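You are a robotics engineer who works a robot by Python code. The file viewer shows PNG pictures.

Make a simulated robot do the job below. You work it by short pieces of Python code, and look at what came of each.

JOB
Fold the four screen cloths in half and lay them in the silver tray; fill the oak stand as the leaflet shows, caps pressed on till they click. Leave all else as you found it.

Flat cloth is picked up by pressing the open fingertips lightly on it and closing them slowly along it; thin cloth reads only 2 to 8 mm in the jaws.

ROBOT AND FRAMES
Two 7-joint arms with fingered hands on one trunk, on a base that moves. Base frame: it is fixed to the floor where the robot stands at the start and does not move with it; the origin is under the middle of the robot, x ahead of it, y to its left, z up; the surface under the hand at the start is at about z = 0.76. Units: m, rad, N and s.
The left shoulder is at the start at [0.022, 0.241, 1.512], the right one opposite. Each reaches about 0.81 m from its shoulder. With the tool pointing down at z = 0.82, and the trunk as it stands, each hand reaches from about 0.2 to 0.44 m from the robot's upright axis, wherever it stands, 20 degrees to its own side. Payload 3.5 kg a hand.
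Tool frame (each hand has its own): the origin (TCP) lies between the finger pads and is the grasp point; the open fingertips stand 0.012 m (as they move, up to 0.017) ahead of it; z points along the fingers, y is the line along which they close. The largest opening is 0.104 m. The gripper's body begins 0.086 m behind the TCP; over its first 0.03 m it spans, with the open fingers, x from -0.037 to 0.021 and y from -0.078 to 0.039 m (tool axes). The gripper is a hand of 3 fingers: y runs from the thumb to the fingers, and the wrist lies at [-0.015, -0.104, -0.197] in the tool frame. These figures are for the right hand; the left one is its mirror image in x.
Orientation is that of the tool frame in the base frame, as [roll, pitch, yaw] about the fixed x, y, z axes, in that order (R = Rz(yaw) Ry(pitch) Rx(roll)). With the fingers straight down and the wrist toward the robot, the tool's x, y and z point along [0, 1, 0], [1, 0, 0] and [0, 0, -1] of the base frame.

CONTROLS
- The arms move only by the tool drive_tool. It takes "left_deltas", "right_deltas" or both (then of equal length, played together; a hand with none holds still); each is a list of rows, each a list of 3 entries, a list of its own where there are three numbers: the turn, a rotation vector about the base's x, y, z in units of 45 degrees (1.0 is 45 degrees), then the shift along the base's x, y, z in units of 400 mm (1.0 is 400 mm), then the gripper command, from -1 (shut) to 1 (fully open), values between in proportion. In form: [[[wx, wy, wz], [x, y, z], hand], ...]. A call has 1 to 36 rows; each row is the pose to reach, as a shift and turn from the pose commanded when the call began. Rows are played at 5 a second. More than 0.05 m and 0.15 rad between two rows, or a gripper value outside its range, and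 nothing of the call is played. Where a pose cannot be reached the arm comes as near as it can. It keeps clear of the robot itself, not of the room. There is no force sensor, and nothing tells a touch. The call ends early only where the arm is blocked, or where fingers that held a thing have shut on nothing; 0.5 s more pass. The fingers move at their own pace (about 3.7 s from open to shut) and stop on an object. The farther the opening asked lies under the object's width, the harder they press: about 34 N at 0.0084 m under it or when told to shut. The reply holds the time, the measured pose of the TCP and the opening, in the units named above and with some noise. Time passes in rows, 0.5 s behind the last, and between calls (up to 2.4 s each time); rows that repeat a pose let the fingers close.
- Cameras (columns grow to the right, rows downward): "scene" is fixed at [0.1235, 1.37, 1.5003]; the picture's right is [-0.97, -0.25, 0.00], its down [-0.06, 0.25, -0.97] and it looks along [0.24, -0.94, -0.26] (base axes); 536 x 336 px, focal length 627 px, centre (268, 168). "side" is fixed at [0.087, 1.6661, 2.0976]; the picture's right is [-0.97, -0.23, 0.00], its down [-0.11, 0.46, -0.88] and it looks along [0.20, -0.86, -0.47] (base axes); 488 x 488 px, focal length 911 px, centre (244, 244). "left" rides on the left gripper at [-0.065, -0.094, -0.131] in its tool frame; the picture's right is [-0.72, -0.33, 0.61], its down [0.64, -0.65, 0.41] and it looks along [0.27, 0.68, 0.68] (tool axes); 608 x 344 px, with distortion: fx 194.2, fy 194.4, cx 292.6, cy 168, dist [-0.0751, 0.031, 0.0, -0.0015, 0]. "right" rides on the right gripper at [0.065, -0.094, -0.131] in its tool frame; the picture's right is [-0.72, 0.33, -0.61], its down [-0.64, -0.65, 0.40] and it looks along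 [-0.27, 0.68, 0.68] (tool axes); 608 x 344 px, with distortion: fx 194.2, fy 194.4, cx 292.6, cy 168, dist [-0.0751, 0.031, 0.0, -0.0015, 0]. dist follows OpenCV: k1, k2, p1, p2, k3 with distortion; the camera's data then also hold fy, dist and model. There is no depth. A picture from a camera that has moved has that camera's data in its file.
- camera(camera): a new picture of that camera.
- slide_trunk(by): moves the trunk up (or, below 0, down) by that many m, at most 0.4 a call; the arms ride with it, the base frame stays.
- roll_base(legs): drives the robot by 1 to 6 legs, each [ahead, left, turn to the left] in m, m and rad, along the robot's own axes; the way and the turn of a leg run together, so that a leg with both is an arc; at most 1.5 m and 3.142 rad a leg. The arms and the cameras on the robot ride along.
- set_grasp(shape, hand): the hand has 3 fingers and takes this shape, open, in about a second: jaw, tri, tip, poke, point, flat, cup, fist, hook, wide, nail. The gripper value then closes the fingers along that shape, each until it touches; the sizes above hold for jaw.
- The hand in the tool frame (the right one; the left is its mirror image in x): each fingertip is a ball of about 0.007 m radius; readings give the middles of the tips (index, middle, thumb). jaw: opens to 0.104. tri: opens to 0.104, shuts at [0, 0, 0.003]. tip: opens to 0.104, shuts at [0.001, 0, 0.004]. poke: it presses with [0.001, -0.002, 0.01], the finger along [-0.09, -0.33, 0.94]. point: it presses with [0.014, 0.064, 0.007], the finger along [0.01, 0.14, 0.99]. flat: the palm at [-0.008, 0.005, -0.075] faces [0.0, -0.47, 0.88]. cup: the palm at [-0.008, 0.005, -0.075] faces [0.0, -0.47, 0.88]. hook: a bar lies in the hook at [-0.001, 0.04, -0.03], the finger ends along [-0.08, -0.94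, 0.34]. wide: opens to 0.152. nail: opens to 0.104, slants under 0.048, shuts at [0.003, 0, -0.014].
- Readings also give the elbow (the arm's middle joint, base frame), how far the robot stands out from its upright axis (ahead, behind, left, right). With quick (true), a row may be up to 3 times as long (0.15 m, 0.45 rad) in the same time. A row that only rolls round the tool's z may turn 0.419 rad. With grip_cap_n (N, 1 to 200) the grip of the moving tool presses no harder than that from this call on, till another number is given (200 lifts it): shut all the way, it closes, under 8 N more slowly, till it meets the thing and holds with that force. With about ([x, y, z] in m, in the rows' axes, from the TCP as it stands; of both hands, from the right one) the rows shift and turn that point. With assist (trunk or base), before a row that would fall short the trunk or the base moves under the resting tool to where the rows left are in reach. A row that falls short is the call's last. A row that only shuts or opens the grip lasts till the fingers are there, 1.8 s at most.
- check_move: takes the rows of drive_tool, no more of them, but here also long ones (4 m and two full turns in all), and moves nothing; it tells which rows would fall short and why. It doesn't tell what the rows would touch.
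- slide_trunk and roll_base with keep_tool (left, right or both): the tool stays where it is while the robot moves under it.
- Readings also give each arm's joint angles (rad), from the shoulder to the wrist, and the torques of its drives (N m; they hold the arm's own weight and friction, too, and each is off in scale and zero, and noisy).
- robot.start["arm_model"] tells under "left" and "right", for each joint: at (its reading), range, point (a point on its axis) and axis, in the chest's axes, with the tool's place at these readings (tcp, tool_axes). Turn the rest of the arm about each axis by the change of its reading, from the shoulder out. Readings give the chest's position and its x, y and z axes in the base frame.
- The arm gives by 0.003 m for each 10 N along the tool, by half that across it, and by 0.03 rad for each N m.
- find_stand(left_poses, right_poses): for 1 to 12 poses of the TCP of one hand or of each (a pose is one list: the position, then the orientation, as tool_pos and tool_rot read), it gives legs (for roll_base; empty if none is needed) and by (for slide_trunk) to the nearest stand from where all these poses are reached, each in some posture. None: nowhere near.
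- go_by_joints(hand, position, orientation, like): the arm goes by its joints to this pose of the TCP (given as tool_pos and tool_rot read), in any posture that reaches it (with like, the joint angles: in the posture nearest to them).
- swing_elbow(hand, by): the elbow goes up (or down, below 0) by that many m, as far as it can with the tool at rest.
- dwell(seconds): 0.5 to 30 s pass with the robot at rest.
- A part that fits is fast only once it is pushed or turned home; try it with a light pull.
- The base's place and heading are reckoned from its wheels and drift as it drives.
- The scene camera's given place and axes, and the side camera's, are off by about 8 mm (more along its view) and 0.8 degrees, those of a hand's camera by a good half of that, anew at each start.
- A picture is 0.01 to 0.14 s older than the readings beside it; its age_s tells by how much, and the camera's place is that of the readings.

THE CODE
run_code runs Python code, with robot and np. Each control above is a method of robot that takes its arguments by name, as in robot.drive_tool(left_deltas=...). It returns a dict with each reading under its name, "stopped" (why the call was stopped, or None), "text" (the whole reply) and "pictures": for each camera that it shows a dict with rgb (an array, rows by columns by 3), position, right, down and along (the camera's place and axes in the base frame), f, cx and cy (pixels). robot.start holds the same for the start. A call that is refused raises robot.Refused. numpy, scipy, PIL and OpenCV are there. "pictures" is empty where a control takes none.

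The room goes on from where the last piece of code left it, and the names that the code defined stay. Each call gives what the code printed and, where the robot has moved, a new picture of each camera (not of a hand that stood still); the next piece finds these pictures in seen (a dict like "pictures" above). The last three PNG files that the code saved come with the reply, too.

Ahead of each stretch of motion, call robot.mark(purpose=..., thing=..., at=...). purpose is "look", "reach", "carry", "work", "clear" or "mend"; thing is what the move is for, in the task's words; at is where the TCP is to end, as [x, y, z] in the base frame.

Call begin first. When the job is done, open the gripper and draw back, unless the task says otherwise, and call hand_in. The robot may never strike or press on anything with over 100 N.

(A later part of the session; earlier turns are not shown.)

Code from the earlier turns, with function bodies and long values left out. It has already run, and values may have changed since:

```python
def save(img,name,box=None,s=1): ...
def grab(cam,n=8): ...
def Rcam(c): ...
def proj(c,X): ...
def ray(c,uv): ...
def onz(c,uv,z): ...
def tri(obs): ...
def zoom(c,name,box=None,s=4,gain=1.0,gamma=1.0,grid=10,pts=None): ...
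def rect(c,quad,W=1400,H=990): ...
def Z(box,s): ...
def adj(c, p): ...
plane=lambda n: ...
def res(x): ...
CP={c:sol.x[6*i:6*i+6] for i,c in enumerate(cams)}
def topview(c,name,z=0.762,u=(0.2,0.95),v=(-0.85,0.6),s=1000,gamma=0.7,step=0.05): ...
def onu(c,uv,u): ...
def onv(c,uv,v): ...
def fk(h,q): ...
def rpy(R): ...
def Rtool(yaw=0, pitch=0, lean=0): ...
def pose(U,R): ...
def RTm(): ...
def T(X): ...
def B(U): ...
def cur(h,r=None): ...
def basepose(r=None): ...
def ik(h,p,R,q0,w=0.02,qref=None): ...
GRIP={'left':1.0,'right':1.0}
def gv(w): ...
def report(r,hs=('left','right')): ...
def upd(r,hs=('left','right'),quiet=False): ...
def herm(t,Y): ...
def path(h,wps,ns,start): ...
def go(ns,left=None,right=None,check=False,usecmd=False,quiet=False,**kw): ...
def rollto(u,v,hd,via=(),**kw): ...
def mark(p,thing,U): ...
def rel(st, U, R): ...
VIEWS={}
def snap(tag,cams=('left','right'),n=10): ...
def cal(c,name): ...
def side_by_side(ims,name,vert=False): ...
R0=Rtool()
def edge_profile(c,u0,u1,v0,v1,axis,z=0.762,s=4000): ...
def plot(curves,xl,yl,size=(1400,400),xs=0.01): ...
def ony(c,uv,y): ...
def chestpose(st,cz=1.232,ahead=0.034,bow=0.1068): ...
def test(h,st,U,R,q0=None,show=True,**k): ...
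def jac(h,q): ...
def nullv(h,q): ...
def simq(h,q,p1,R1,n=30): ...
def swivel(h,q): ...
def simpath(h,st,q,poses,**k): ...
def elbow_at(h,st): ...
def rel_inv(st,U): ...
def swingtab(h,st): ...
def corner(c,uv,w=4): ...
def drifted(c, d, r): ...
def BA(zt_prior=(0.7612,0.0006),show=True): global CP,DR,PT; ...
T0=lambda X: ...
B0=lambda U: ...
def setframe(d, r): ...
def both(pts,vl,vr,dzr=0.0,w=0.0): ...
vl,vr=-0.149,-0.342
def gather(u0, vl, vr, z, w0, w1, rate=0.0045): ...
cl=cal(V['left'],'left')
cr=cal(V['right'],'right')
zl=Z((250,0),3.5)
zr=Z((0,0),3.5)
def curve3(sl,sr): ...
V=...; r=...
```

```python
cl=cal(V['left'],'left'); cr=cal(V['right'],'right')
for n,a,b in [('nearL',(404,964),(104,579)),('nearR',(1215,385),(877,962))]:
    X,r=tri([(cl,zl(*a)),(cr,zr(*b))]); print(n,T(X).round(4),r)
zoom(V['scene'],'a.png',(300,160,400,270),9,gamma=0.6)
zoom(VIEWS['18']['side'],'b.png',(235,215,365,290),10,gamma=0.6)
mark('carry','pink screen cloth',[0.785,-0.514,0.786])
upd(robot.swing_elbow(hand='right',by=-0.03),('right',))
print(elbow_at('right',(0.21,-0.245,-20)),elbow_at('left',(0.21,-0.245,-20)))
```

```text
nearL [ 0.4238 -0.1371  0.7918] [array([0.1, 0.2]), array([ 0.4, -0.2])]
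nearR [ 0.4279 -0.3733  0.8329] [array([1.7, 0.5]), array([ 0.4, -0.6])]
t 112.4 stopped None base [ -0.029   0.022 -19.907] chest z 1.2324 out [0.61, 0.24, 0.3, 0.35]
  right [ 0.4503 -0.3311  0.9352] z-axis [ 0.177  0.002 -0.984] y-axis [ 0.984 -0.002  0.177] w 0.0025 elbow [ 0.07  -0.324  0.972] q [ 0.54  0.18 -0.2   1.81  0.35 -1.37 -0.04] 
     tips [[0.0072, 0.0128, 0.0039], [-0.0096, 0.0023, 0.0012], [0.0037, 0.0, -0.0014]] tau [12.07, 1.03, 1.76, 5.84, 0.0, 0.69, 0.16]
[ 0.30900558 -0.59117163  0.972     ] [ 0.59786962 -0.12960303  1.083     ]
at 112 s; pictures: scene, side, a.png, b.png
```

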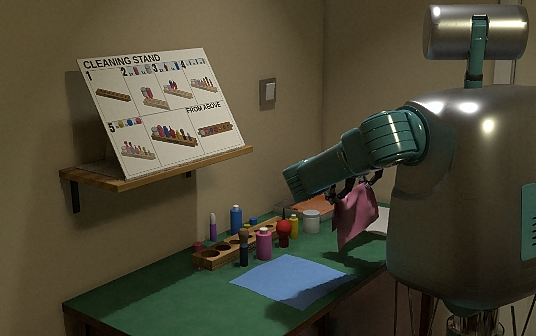

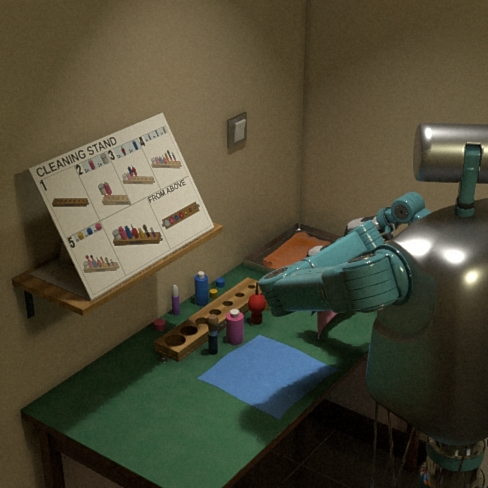

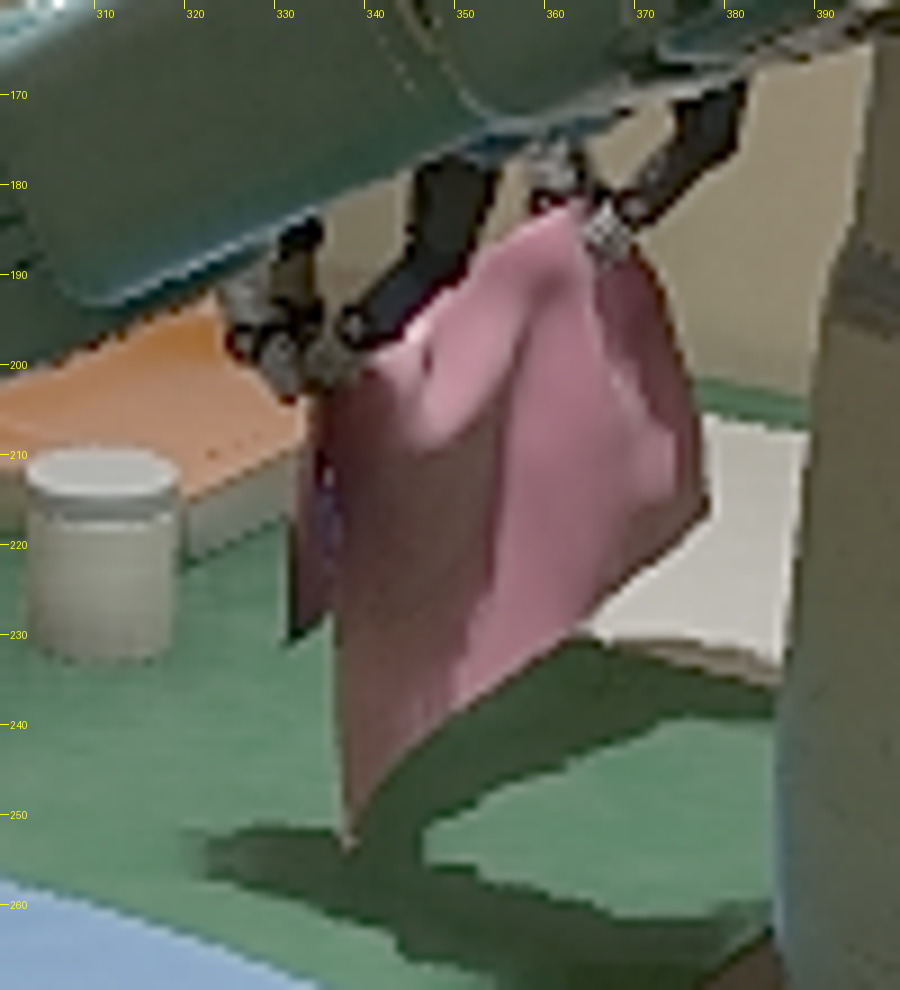

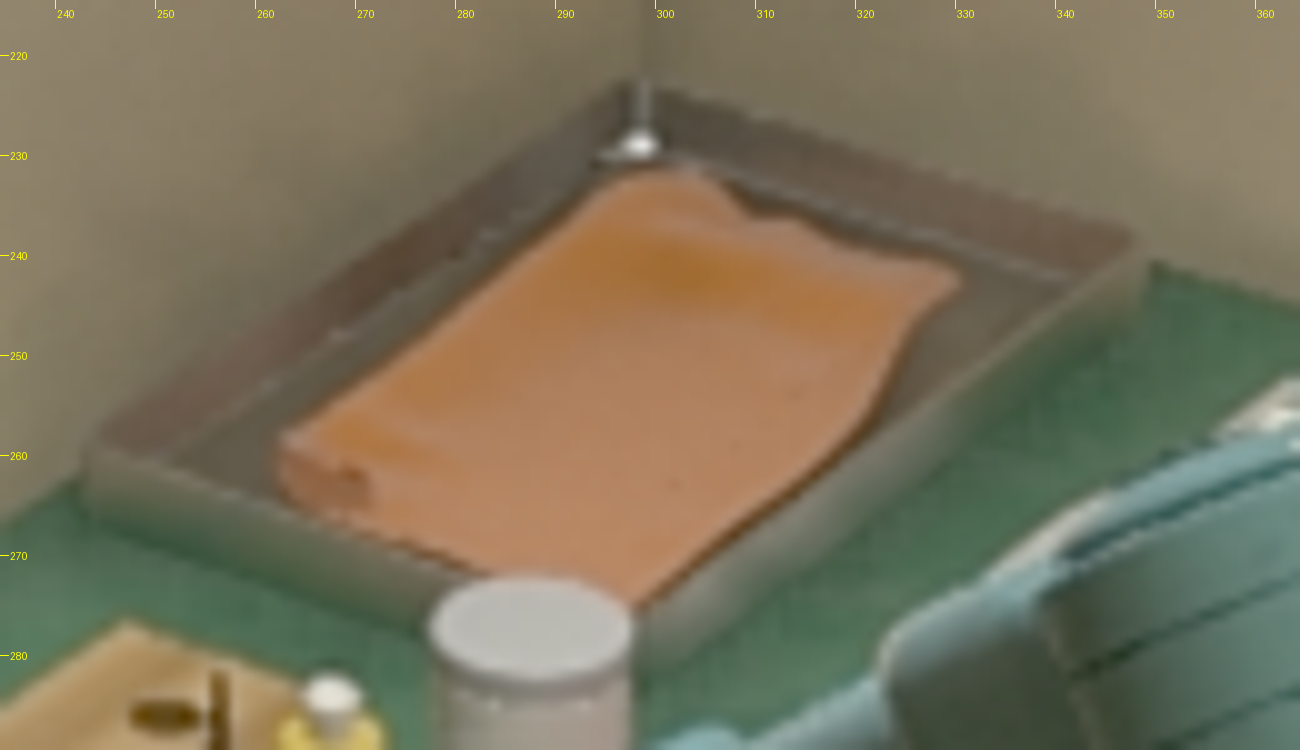

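```python
V=snap('22',('left','right','side','scene'),n=20)
sc=adj(V['scene'],CP['scene'])
def onv0(c,uv,v):
    d=T0(ray(c,uv)); p=T0(c['position']); return p+d*(v-p[1])/d[1]
zz=Z((300,160),9)
for n,p in dict(near=(348,853),far=(287,647),pinch=(322,385),farR=(333,612),nearR=(712,510)).items(): print(n,[onv0(sc,zz(*p),v).round(3) for v in (-0.12,-0.137,-0.16,-0.37)])
zoom(V['scene'],'a.png',(315,175,385,260),14,gamma=0.5,gain=1.3)
zoom(V['side'],'b.png',(290,290,380,360),12,gamma=0.5)
zoom(V['left'],'c.png',(250,150,400,300),7,gamma=0.5,gain=1.8)
```

```text
near [array([ 0.42, -0.12,  0.79]), array([ 0.43 , -0.137,  0.782]), array([ 0.444, -0.16 ,  0.771]), array([ 0.568, -0.37 ,  0.667])]
far [array([ 0.445, -0.12 ,  0.855]), array([ 0.455, -0.137,  0.847]), array([ 0.469, -0.16 ,  0.837]), array([ 0.596, -0.37 ,  0.742])]
pinch [array([ 0.434, -0.12 ,  0.944]), array([ 0.444, -0.137,  0.937]), array([ 0.458, -0.16 ,  0.928]), array([ 0.584, -0.37 ,  0.847])]
farR [array([ 0.428, -0.12 ,  0.87 ]), array([ 0.438, -0.137,  0.863]), array([ 0.452, -0.16 ,  0.853]), array([ 0.577, -0.37 ,  0.761])]
nearR [array([ 0.298, -0.12 ,  0.932]), array([ 0.307, -0.137,  0.925]), array([ 0.319, -0.16 ,  0.916]), array([ 0.425, -0.37 ,  0.833])]
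at 113 s; pictures: a.png, b.png, c.png
```

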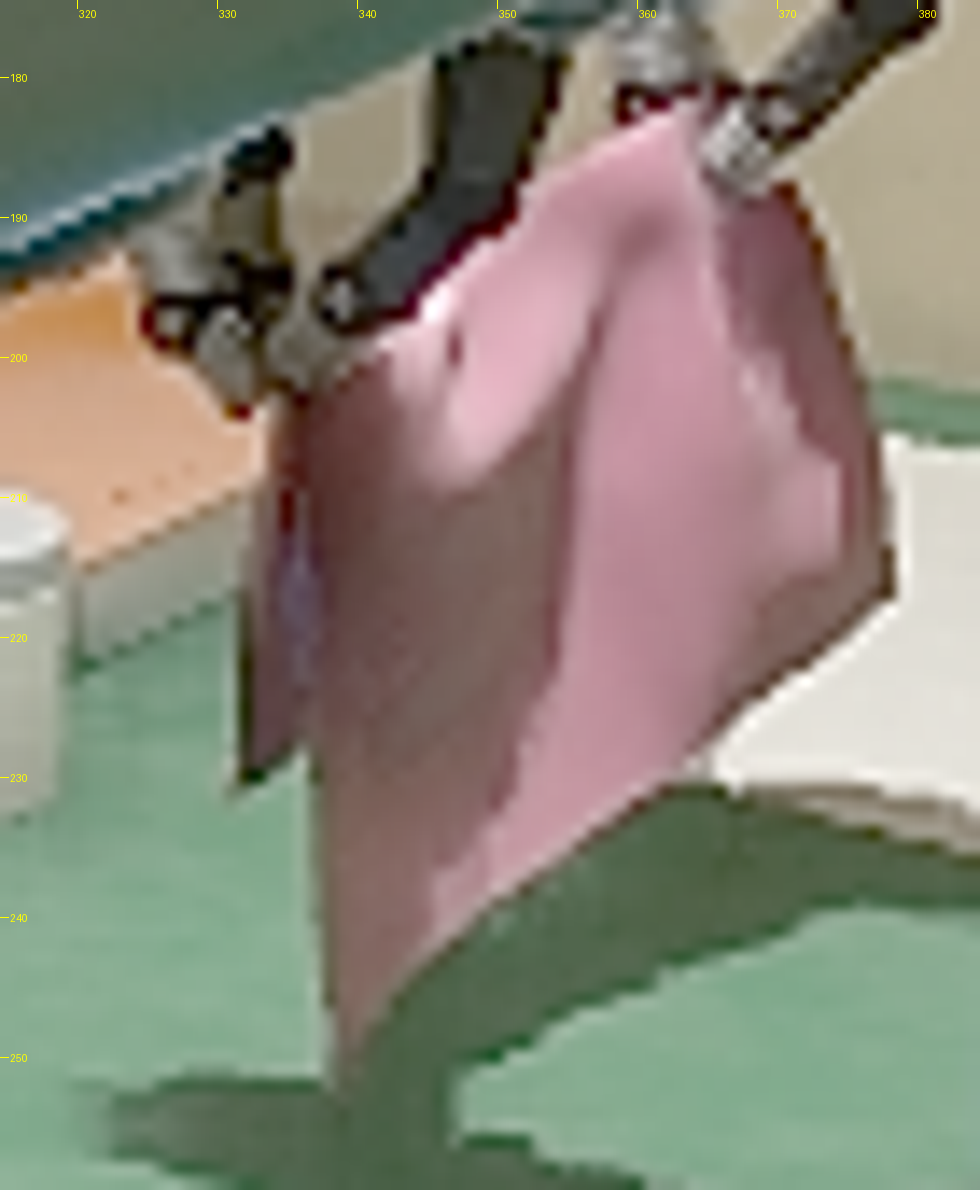

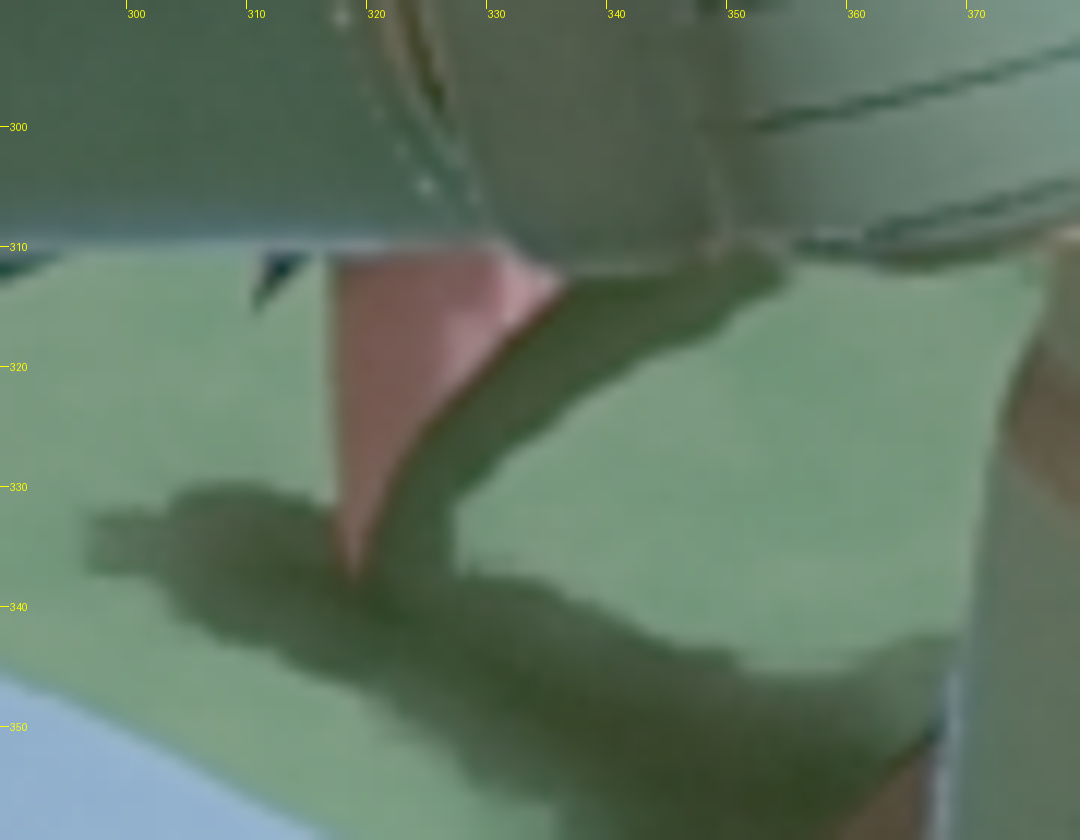

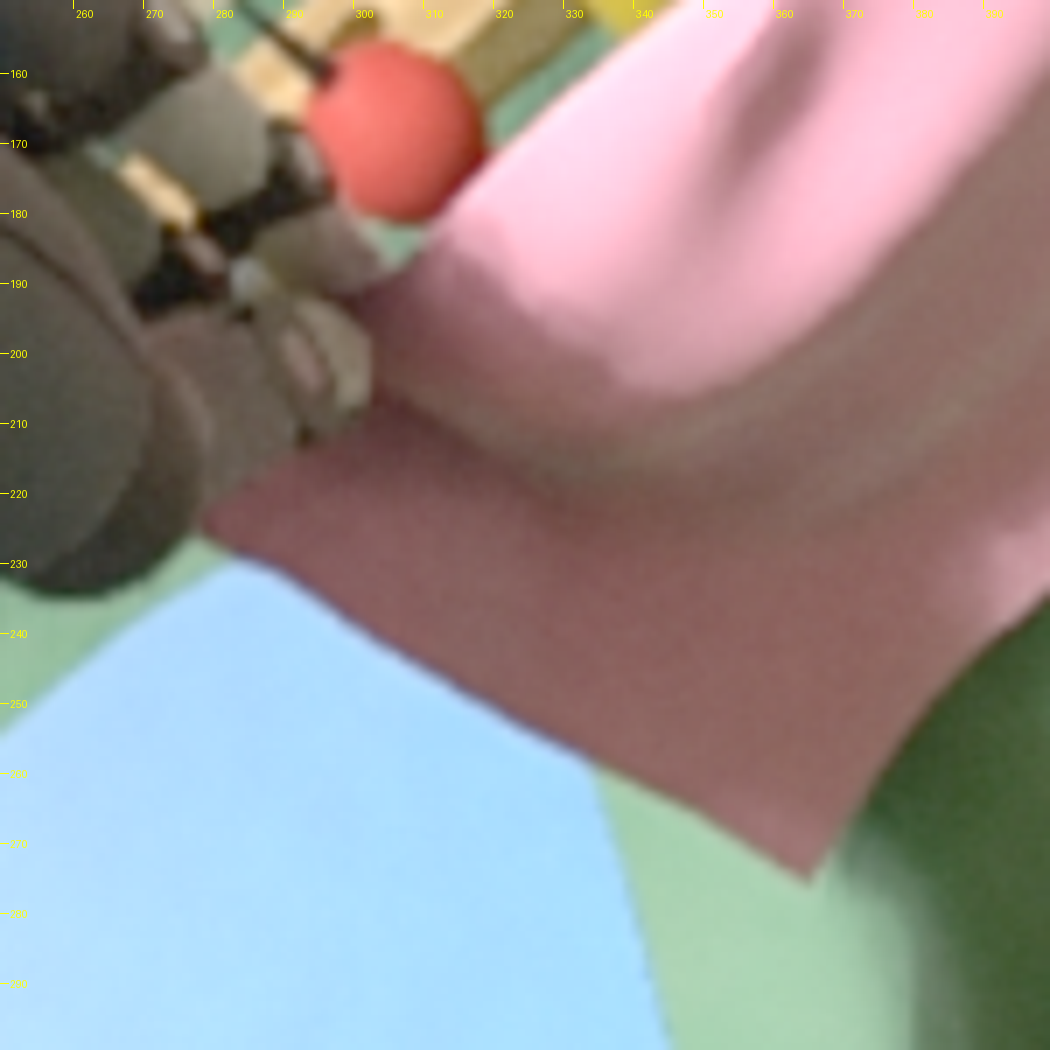

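```python
mark('mend','pink screen cloth',[0.52,-0.16,0.78])
r=go([4,5,6],left=[([0.415,-0.152,0.915],Rtool(0,5),0.0),([0.462,-0.155,0.852],Rtool(0,0),0.0),([0.525,-0.160,0.779],Rtool(0,-5),0.0)],
   right=[([0.415,-0.331,0.915],Rtool(0,5),0.0),([0.462,-0.331,0.862],Rtool(0,0),0.0),([0.52,-0.331,0.825],Rtool(0,0),0.0)])
V=snap('23',('left','right','side','scene'))
r=go([4,5],left=[([0.526,-0.160,0.781],Rtool(0,-5),0.028),([0.51,-0.145,0.85],Rtool(0,0),0.045)])
V=snap('24',('left','right','side','scene'))
zoom(V['left'],'a.png',(250,0,608,344),3.5,gamma=0.6,grid=20)
zoom(V['right'],'b.png',(0,0,340,344),3.5,gamma=0.6,grid=20)
zoom(V['scene'],'c.png',(280,190,390,280),11,gamma=0.6)
```

```text
t 116.1 stopped None base [ -0.029   0.022 -19.907] chest z 1.2325 out [0.68, 0.24, 0.3, 0.35]
  left [ 0.5249 -0.1603  0.7791] z-axis [-0.086  0.003 -0.996] y-axis [ 0.996  0.006 -0.085] w 0.0053 elbow [0.332 0.098 1.07 ] q [ 1.1  -0.06 -1.42  0.83  0.44 -1.19  1.44] 
     tips [[-0.0081, 0.0124, 0.0026], [0.0105, 0.0079, 0.0018], [-0.0011, 0.002, -0.0013]] tau [16.86, -1.18, 4.39, 2.89, -0.59, 0.05, 0.02]
  right [ 0.5192 -0.3303  0.8256] z-axis [ 0.002 -0.002 -1.   ] y-axis [1.    0.004 0.002] w 0.0025 elbow [ 0.135 -0.336  1.021] q [ 0.82  0.18 -0.52  1.09  0.45 -1.02  0.01] 
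     tips [[0.0072, 0.0128, 0.0039], [-0.0096, 0.0023, 0.0012], [0.0037, 0.0, -0.0014]] tau [14.55, 0.12, 3.05, 5.9, -0.03, 0.63, 0.15]
t 118.3 stopped None base [ -0.029   0.022 -19.907] chest z 1.2331 out [0.68, 0.24, 0.32, 0.35]
  left [ 0.5104 -0.1442  0.8494] z-axis [ 0.004 -0.007 -1.   ] y-axis [ 1.    -0.003  0.004] w 0.0425 elbow [0.36  0.147 1.083] q [ 1.15  0.13 -1.43  1.3   0.4  -1.46  1.56] 
     tips [[-0.006, 0.029, 0.0046], [0.0114, 0.0278, 0.004], [0.001, -0.0305, 0.0038]] tau [17.84, -1.31, 6.11, 2.48, -0.56, 0.15, -0.06]
at 118 s; pictures: scene, right, left, side, a.png, b.png, c.png
```

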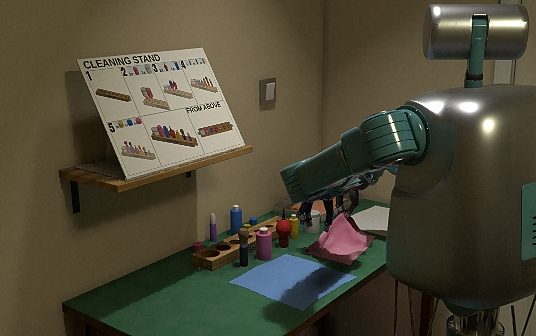

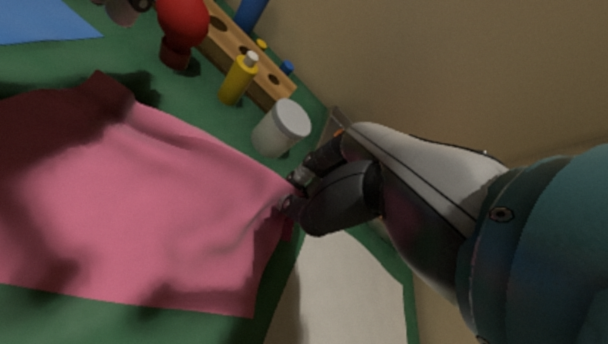

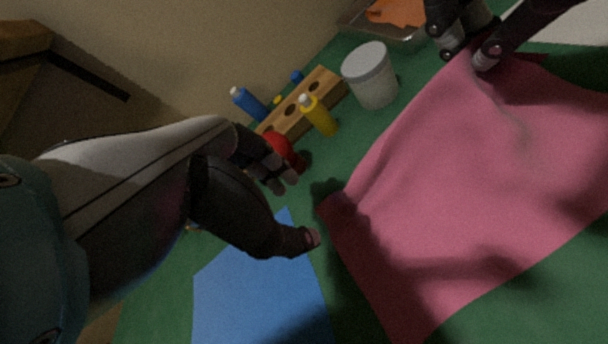

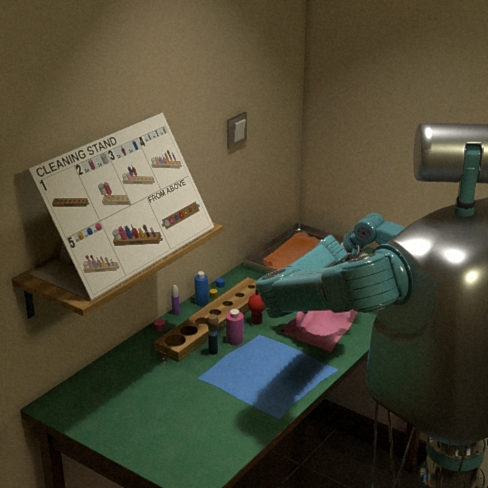

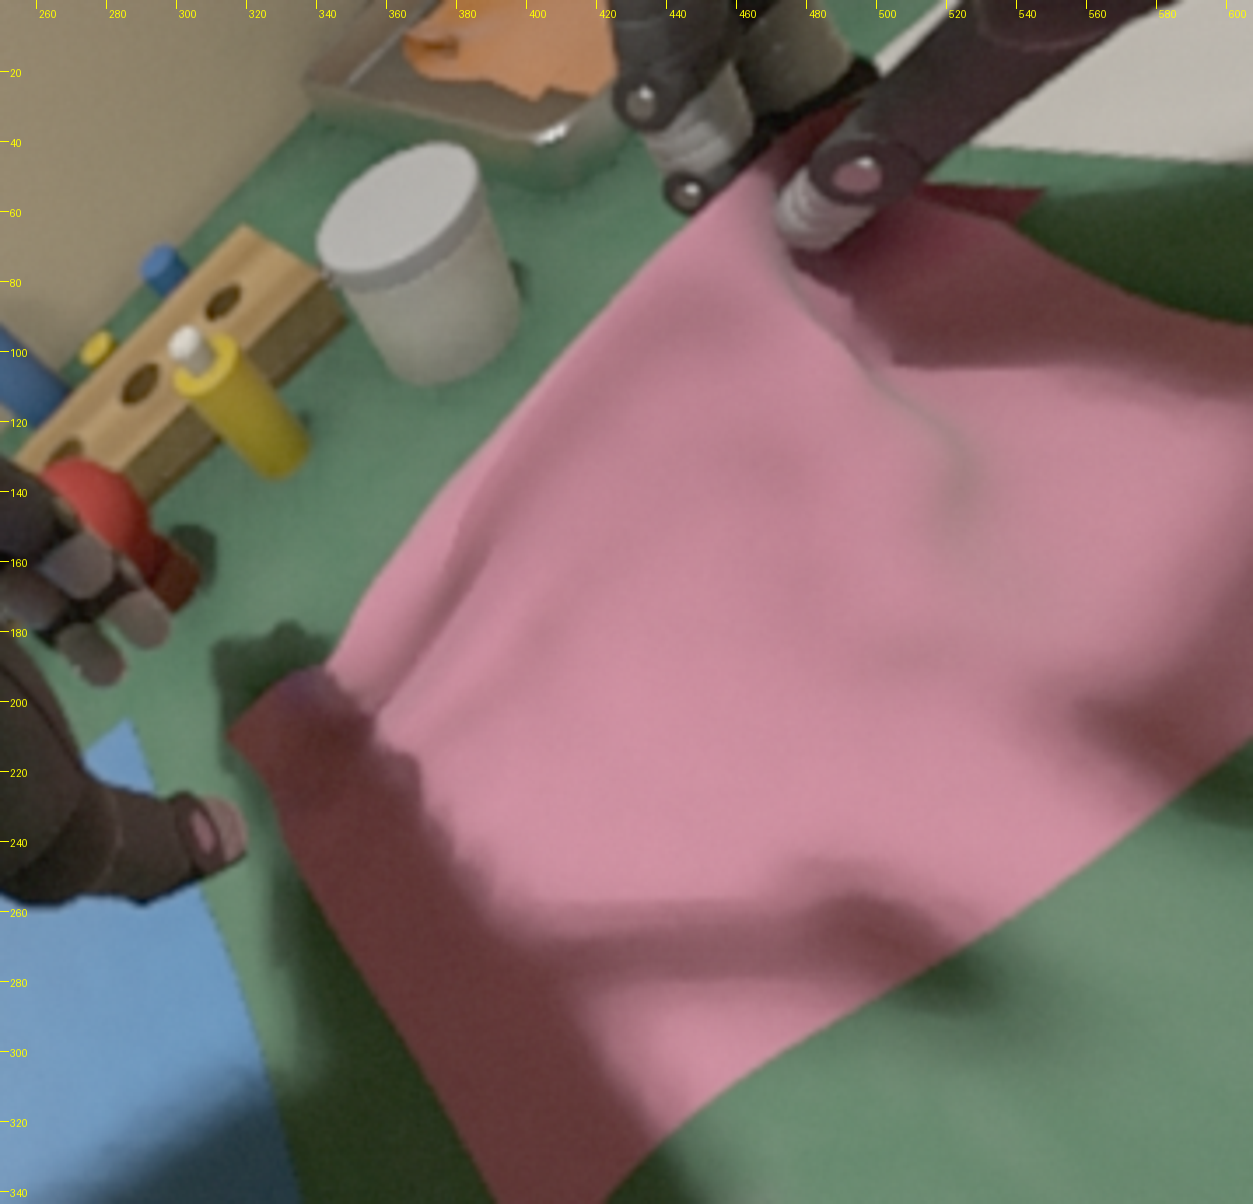

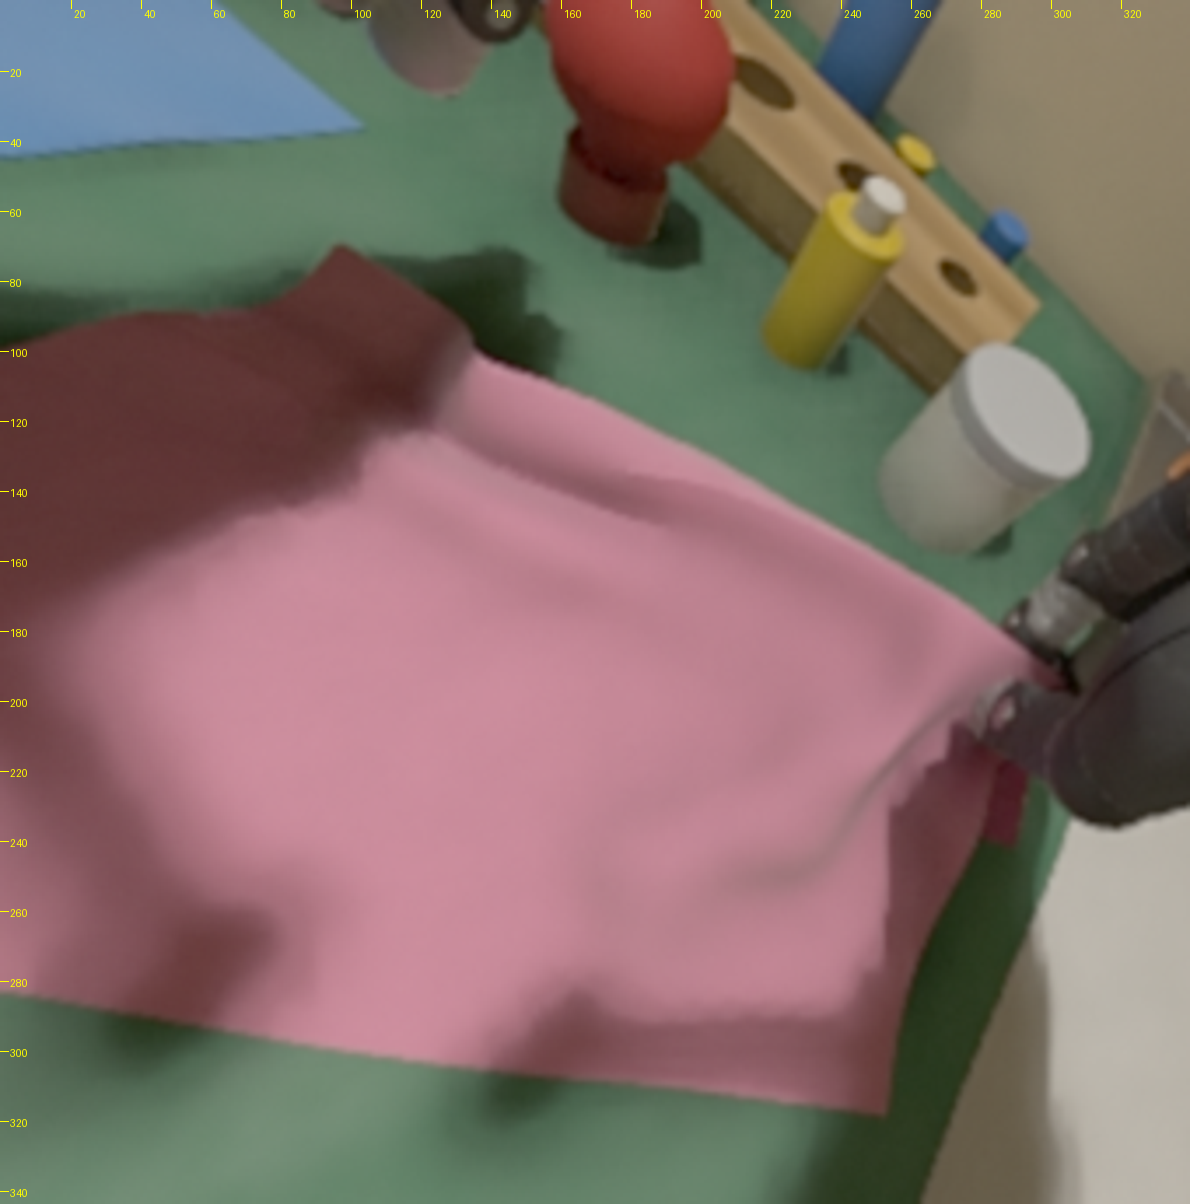

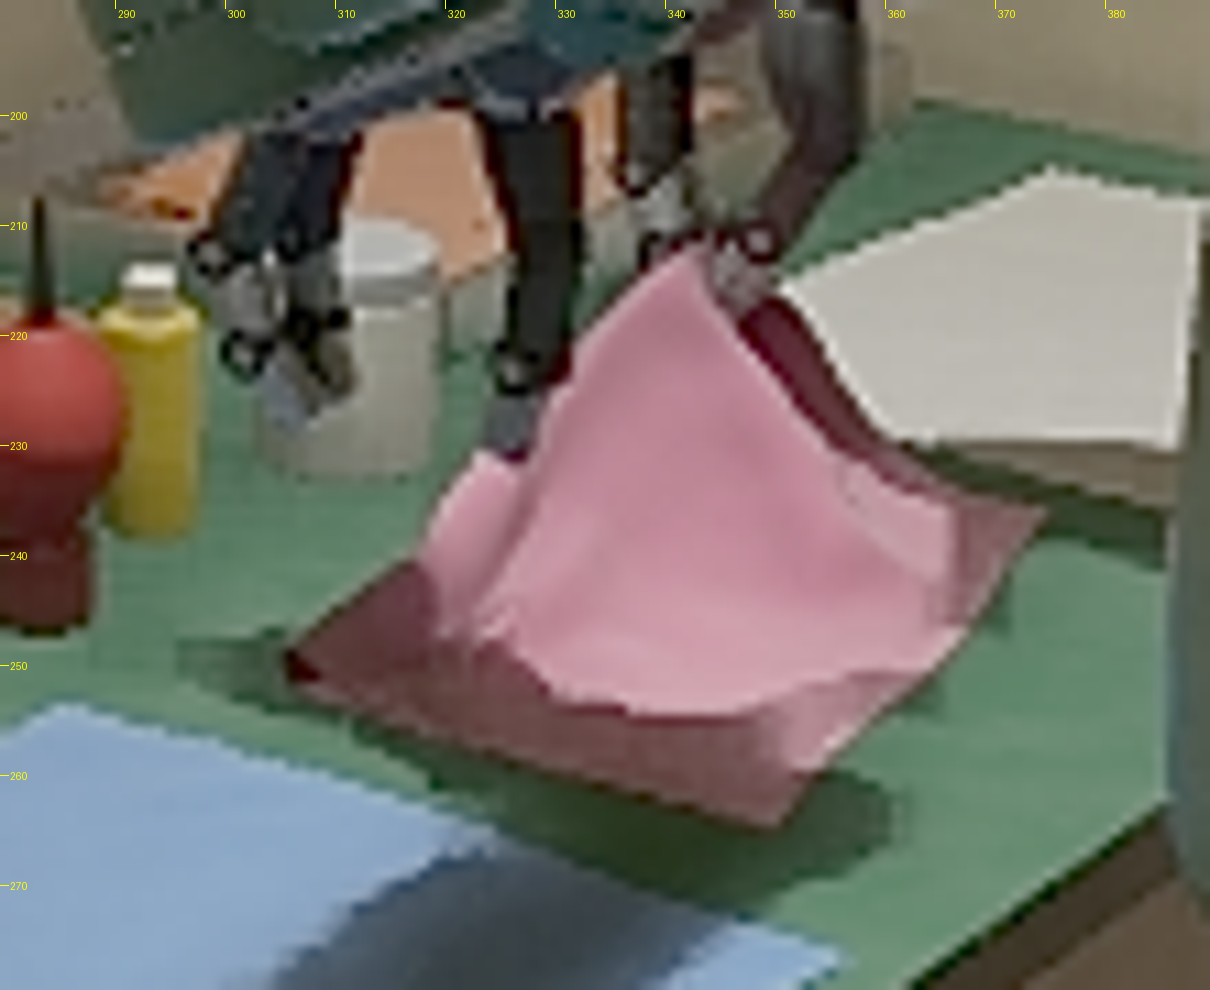

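```python
cl=cal(V['left'],'left'); cr=cal(V['right'],'right')
for n,a,b in [('creaseL',(229,737),(340,243)),('kink',(270,795),(265,305)),('shadow',(325,663),(475,350)),('farR',(1047,187),(1015,845))]:
    X,r=tri([(cl,zl(*a)),(cr,zr(*b))]); print(n,T(X).round(4),r)
zz=Z((280,190),11)
print('nearL',T0(onz(sc,zz(777,830),0.7615)).round(3),'nearR',T(onz(cr,zr(888,1116),0.7615)).round(3), T0(onz(sc,zz(1048,510),0.7615)).round(3))
r=go([7],right=[([0.512,-0.305,0.895],Rtool(0,0),0.0)],left=[([0.50,-0.125,0.85],Rtool(0,0),0.045)])
V=snap('25',('left','right','side','scene'))
zoom(V['left'],'a.png',(250,0,608,344),3.5,gamma=0.6,grid=20)
zoom(V['right'],'b.png',(0,0,340,344),3.5,gamma=0.6,grid=20)
zoom(V['scene'],'c.png',(280,190,390,280),11,gamma=0.6)
```

```text
creaseL [ 0.5335 -0.1355  0.7823] [array([-0.1, -0.1]), array([-0.1,  0.1])]
kink [ 0.5171 -0.1325  0.7645] [array([-0.4, -0.7]), array([-1.1,  0.6])]
shadow [ 0.5237 -0.1796  0.7981] [array([0., 0.]), array([ 0., -0.])]
farR [ 0.5076 -0.3658  0.7971] [array([0., 0.]), array([ 0., -0.])]
nearL [ 0.388 -0.133  0.762] nearR [ 0.44  -0.38   0.762] [ 0.439 -0.376  0.762]
t 120.1 stopped None base [ -0.029   0.022 -19.907] chest z 1.2334 out [0.67, 0.24, 0.33, 0.37]
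  left [ 0.4993 -0.1254  0.8502] z-axis [-0.004  0.    -1.   ] y-axis [ 1.    -0.005 -0.004] w 0.0425 elbow [0.365 0.166 1.082] q [ 1.15  0.19 -1.45  1.42  0.41 -1.5   1.6 ] 
     tips [[-0.006, 0.029, 0.0046], [0.0114, 0.0278, 0.004], [0.001, -0.0305, 0.0038]] tau [16.7, -0.76, 6.33, 2.52, -0.57, 0.01, -0.05]
  right [ 0.5121 -0.3049  0.895 ] z-axis [-0.004  0.003 -1.   ] y-axis [ 1.     0.002 -0.004] w 0.0025 elbow [ 0.136 -0.351  1.032] q [ 0.86  0.23 -0.58  1.33  0.47 -1.24  0.17] 
     tips [[0.0072, 0.0128, 0.0039], [-0.0096, 0.0023, 0.0012], [0.0037, 0.0, -0.0014]] tau [15.41, -0.61, 3.89, 5.33, 0.04, 0.54, 0.08]
at 120 s; pictures: scene, right, left, side, a.png, b.png, c.png
```

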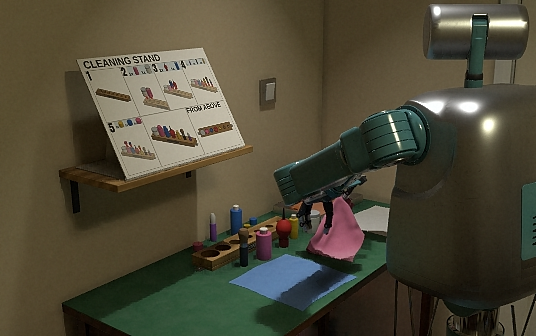

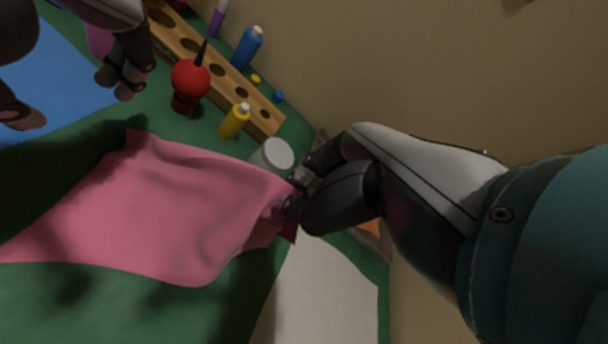

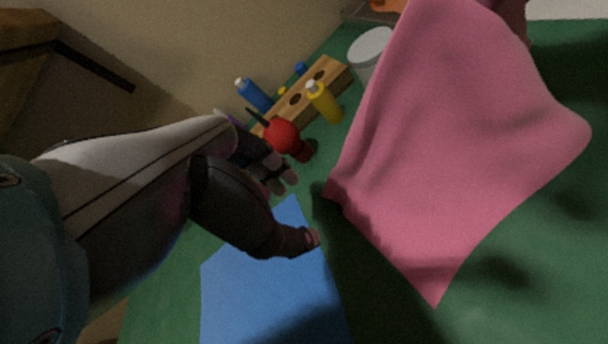

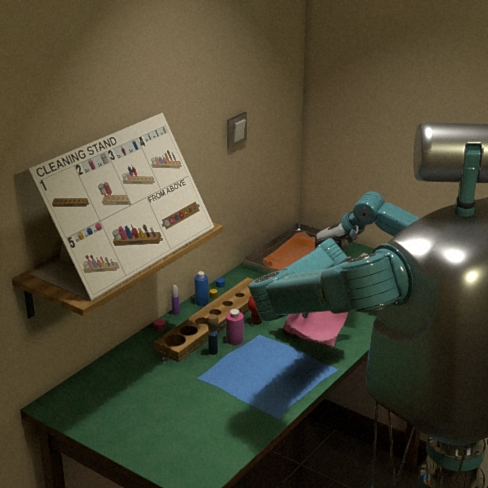

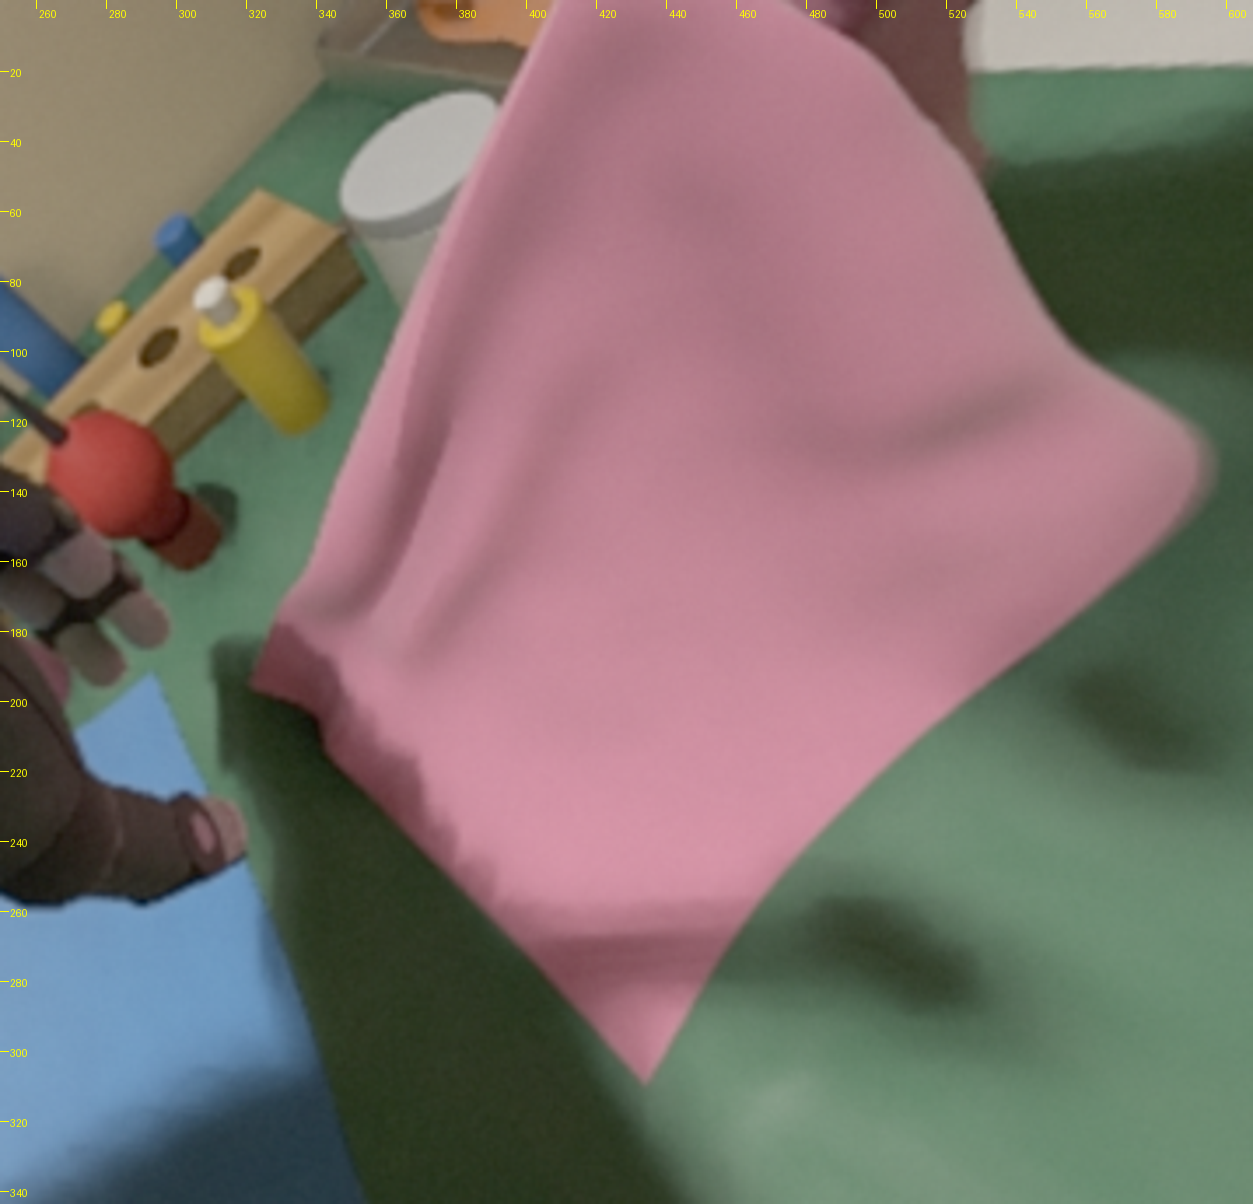

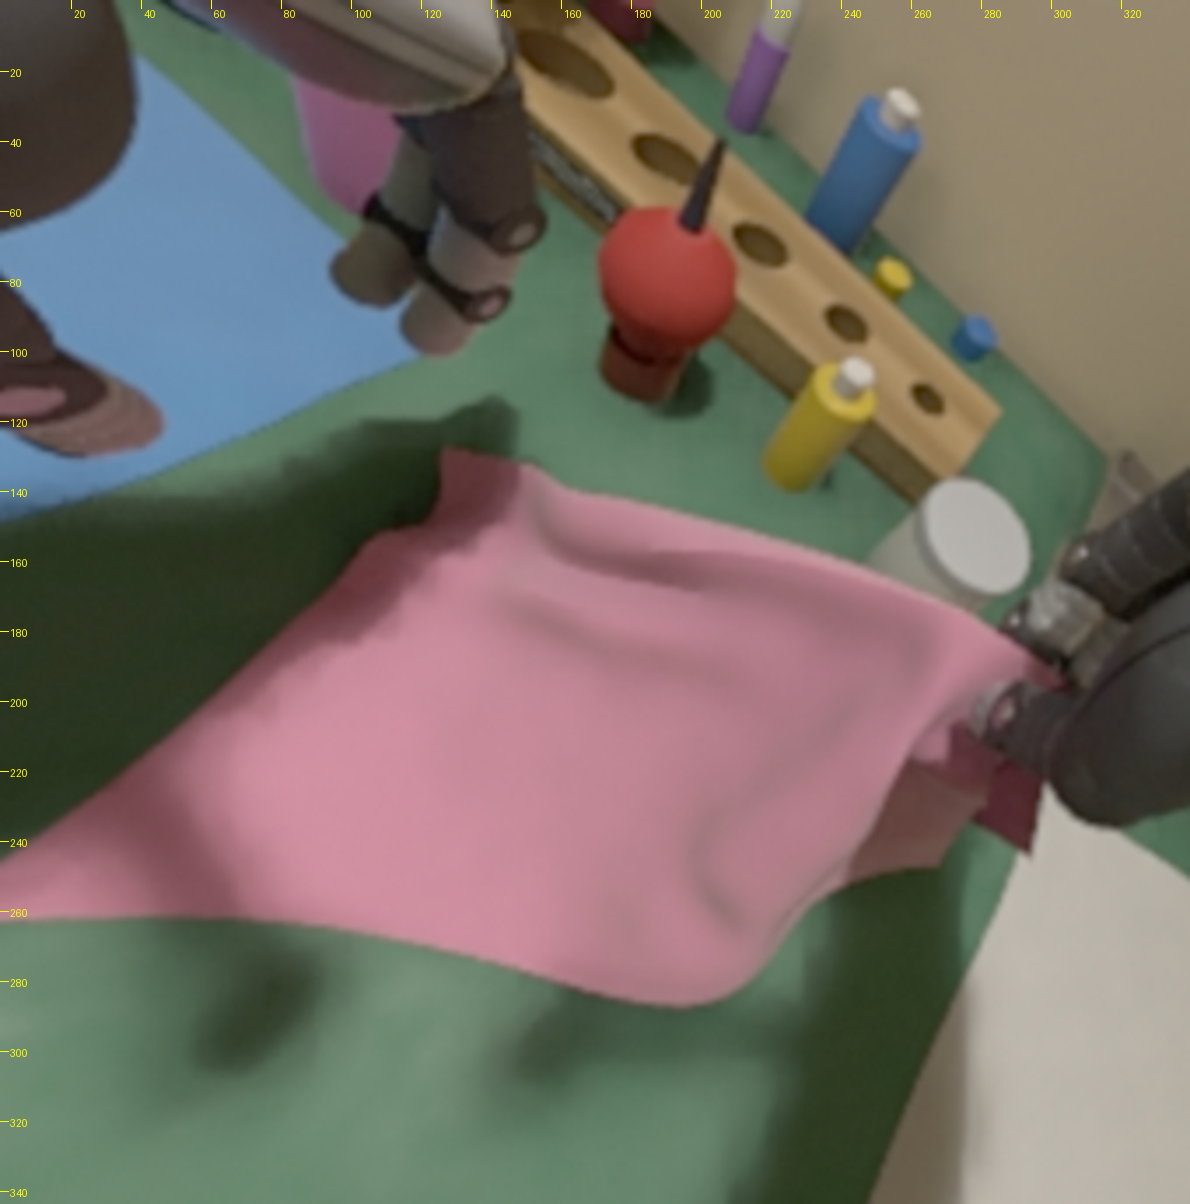

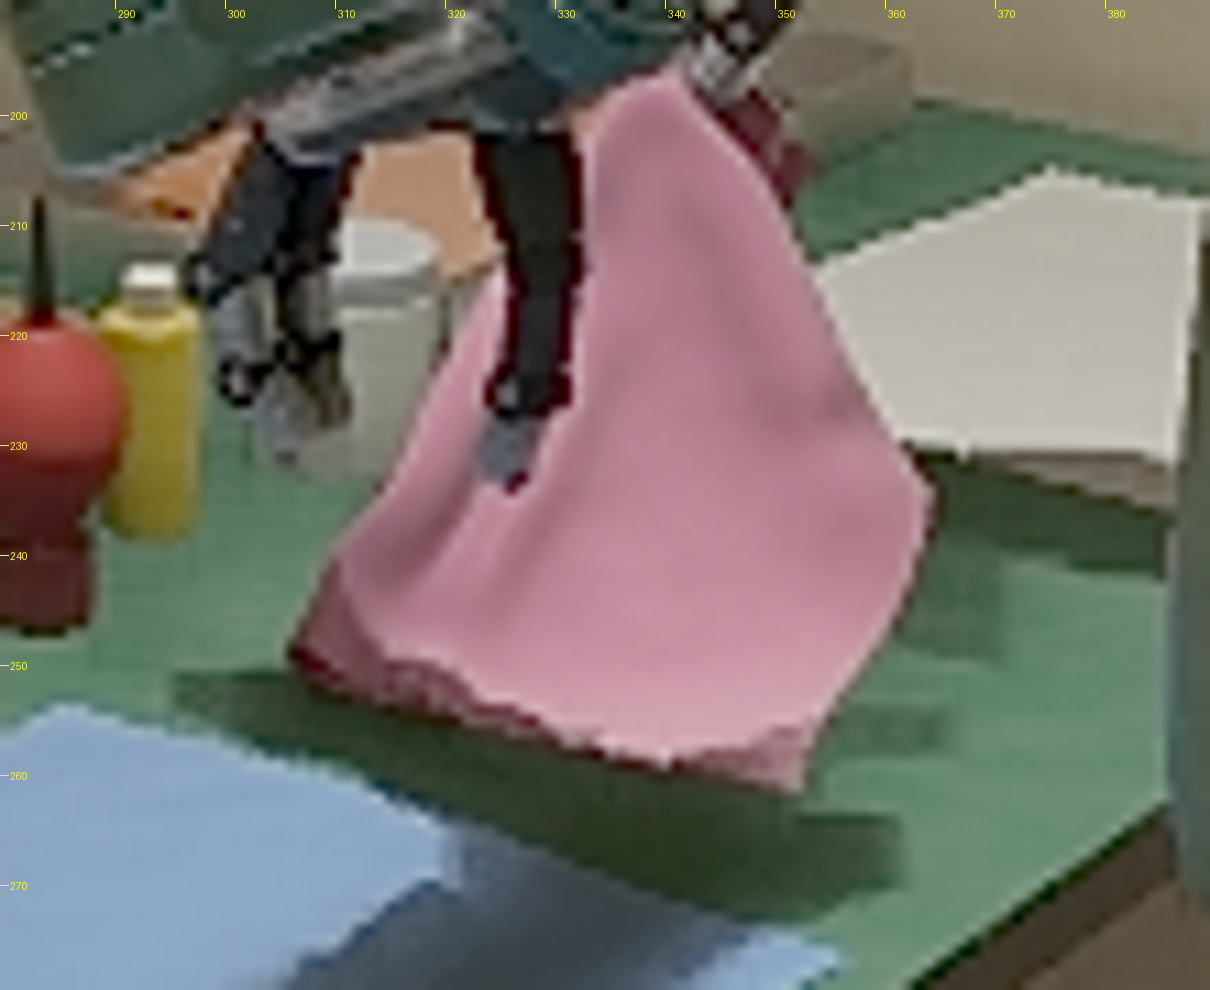

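```python
cl=cal(V['left'],'left'); cr=cal(V['right'],'right')
for n,a,b in [('creaseL',(252,688),(443,446)),('kink',(315,718),(430,522)),('k2',(325,752),(375,537)),('shadow',(283,622),(520,464))]:
    X,r=tri([(cl,zl(*a)),(cr,zr(*b))]); print(n,T(X).round(4),r)
print('nearL',T(onz(cl,zl(647,1085),0.7615)).round(3),T0(onz(sc,zz(800,795),0.7615)).round(3))
side_by_side([topview(cal(V[h],h),None,z=0.7615,u=(0.28,0.68),v=(-0.44,-0.04),s=1800,gamma=0.6) for h in ('left','right')],'c.png')
```

```text
creaseL [ 0.5336 -0.1308  0.781 ] [array([-0.7, -0.1]), array([0.1, 0.8])]
kink [ 0.519  -0.1405  0.7616] [array([0.3, 0.1]), array([-0. , -0.3])]
k2 [ 0.5005 -0.1405  0.7746] [array([0.4, 0.1]), array([ 0. , -0.4])]
shadow [ 0.5368 -0.1552  0.7964] [array([-1.5, -0.3]), array([-0. ,  1.5])]
nearL [ 0.396 -0.161  0.762] [ 0.394 -0.156  0.762]
at 120 s; pictures: c.png
```

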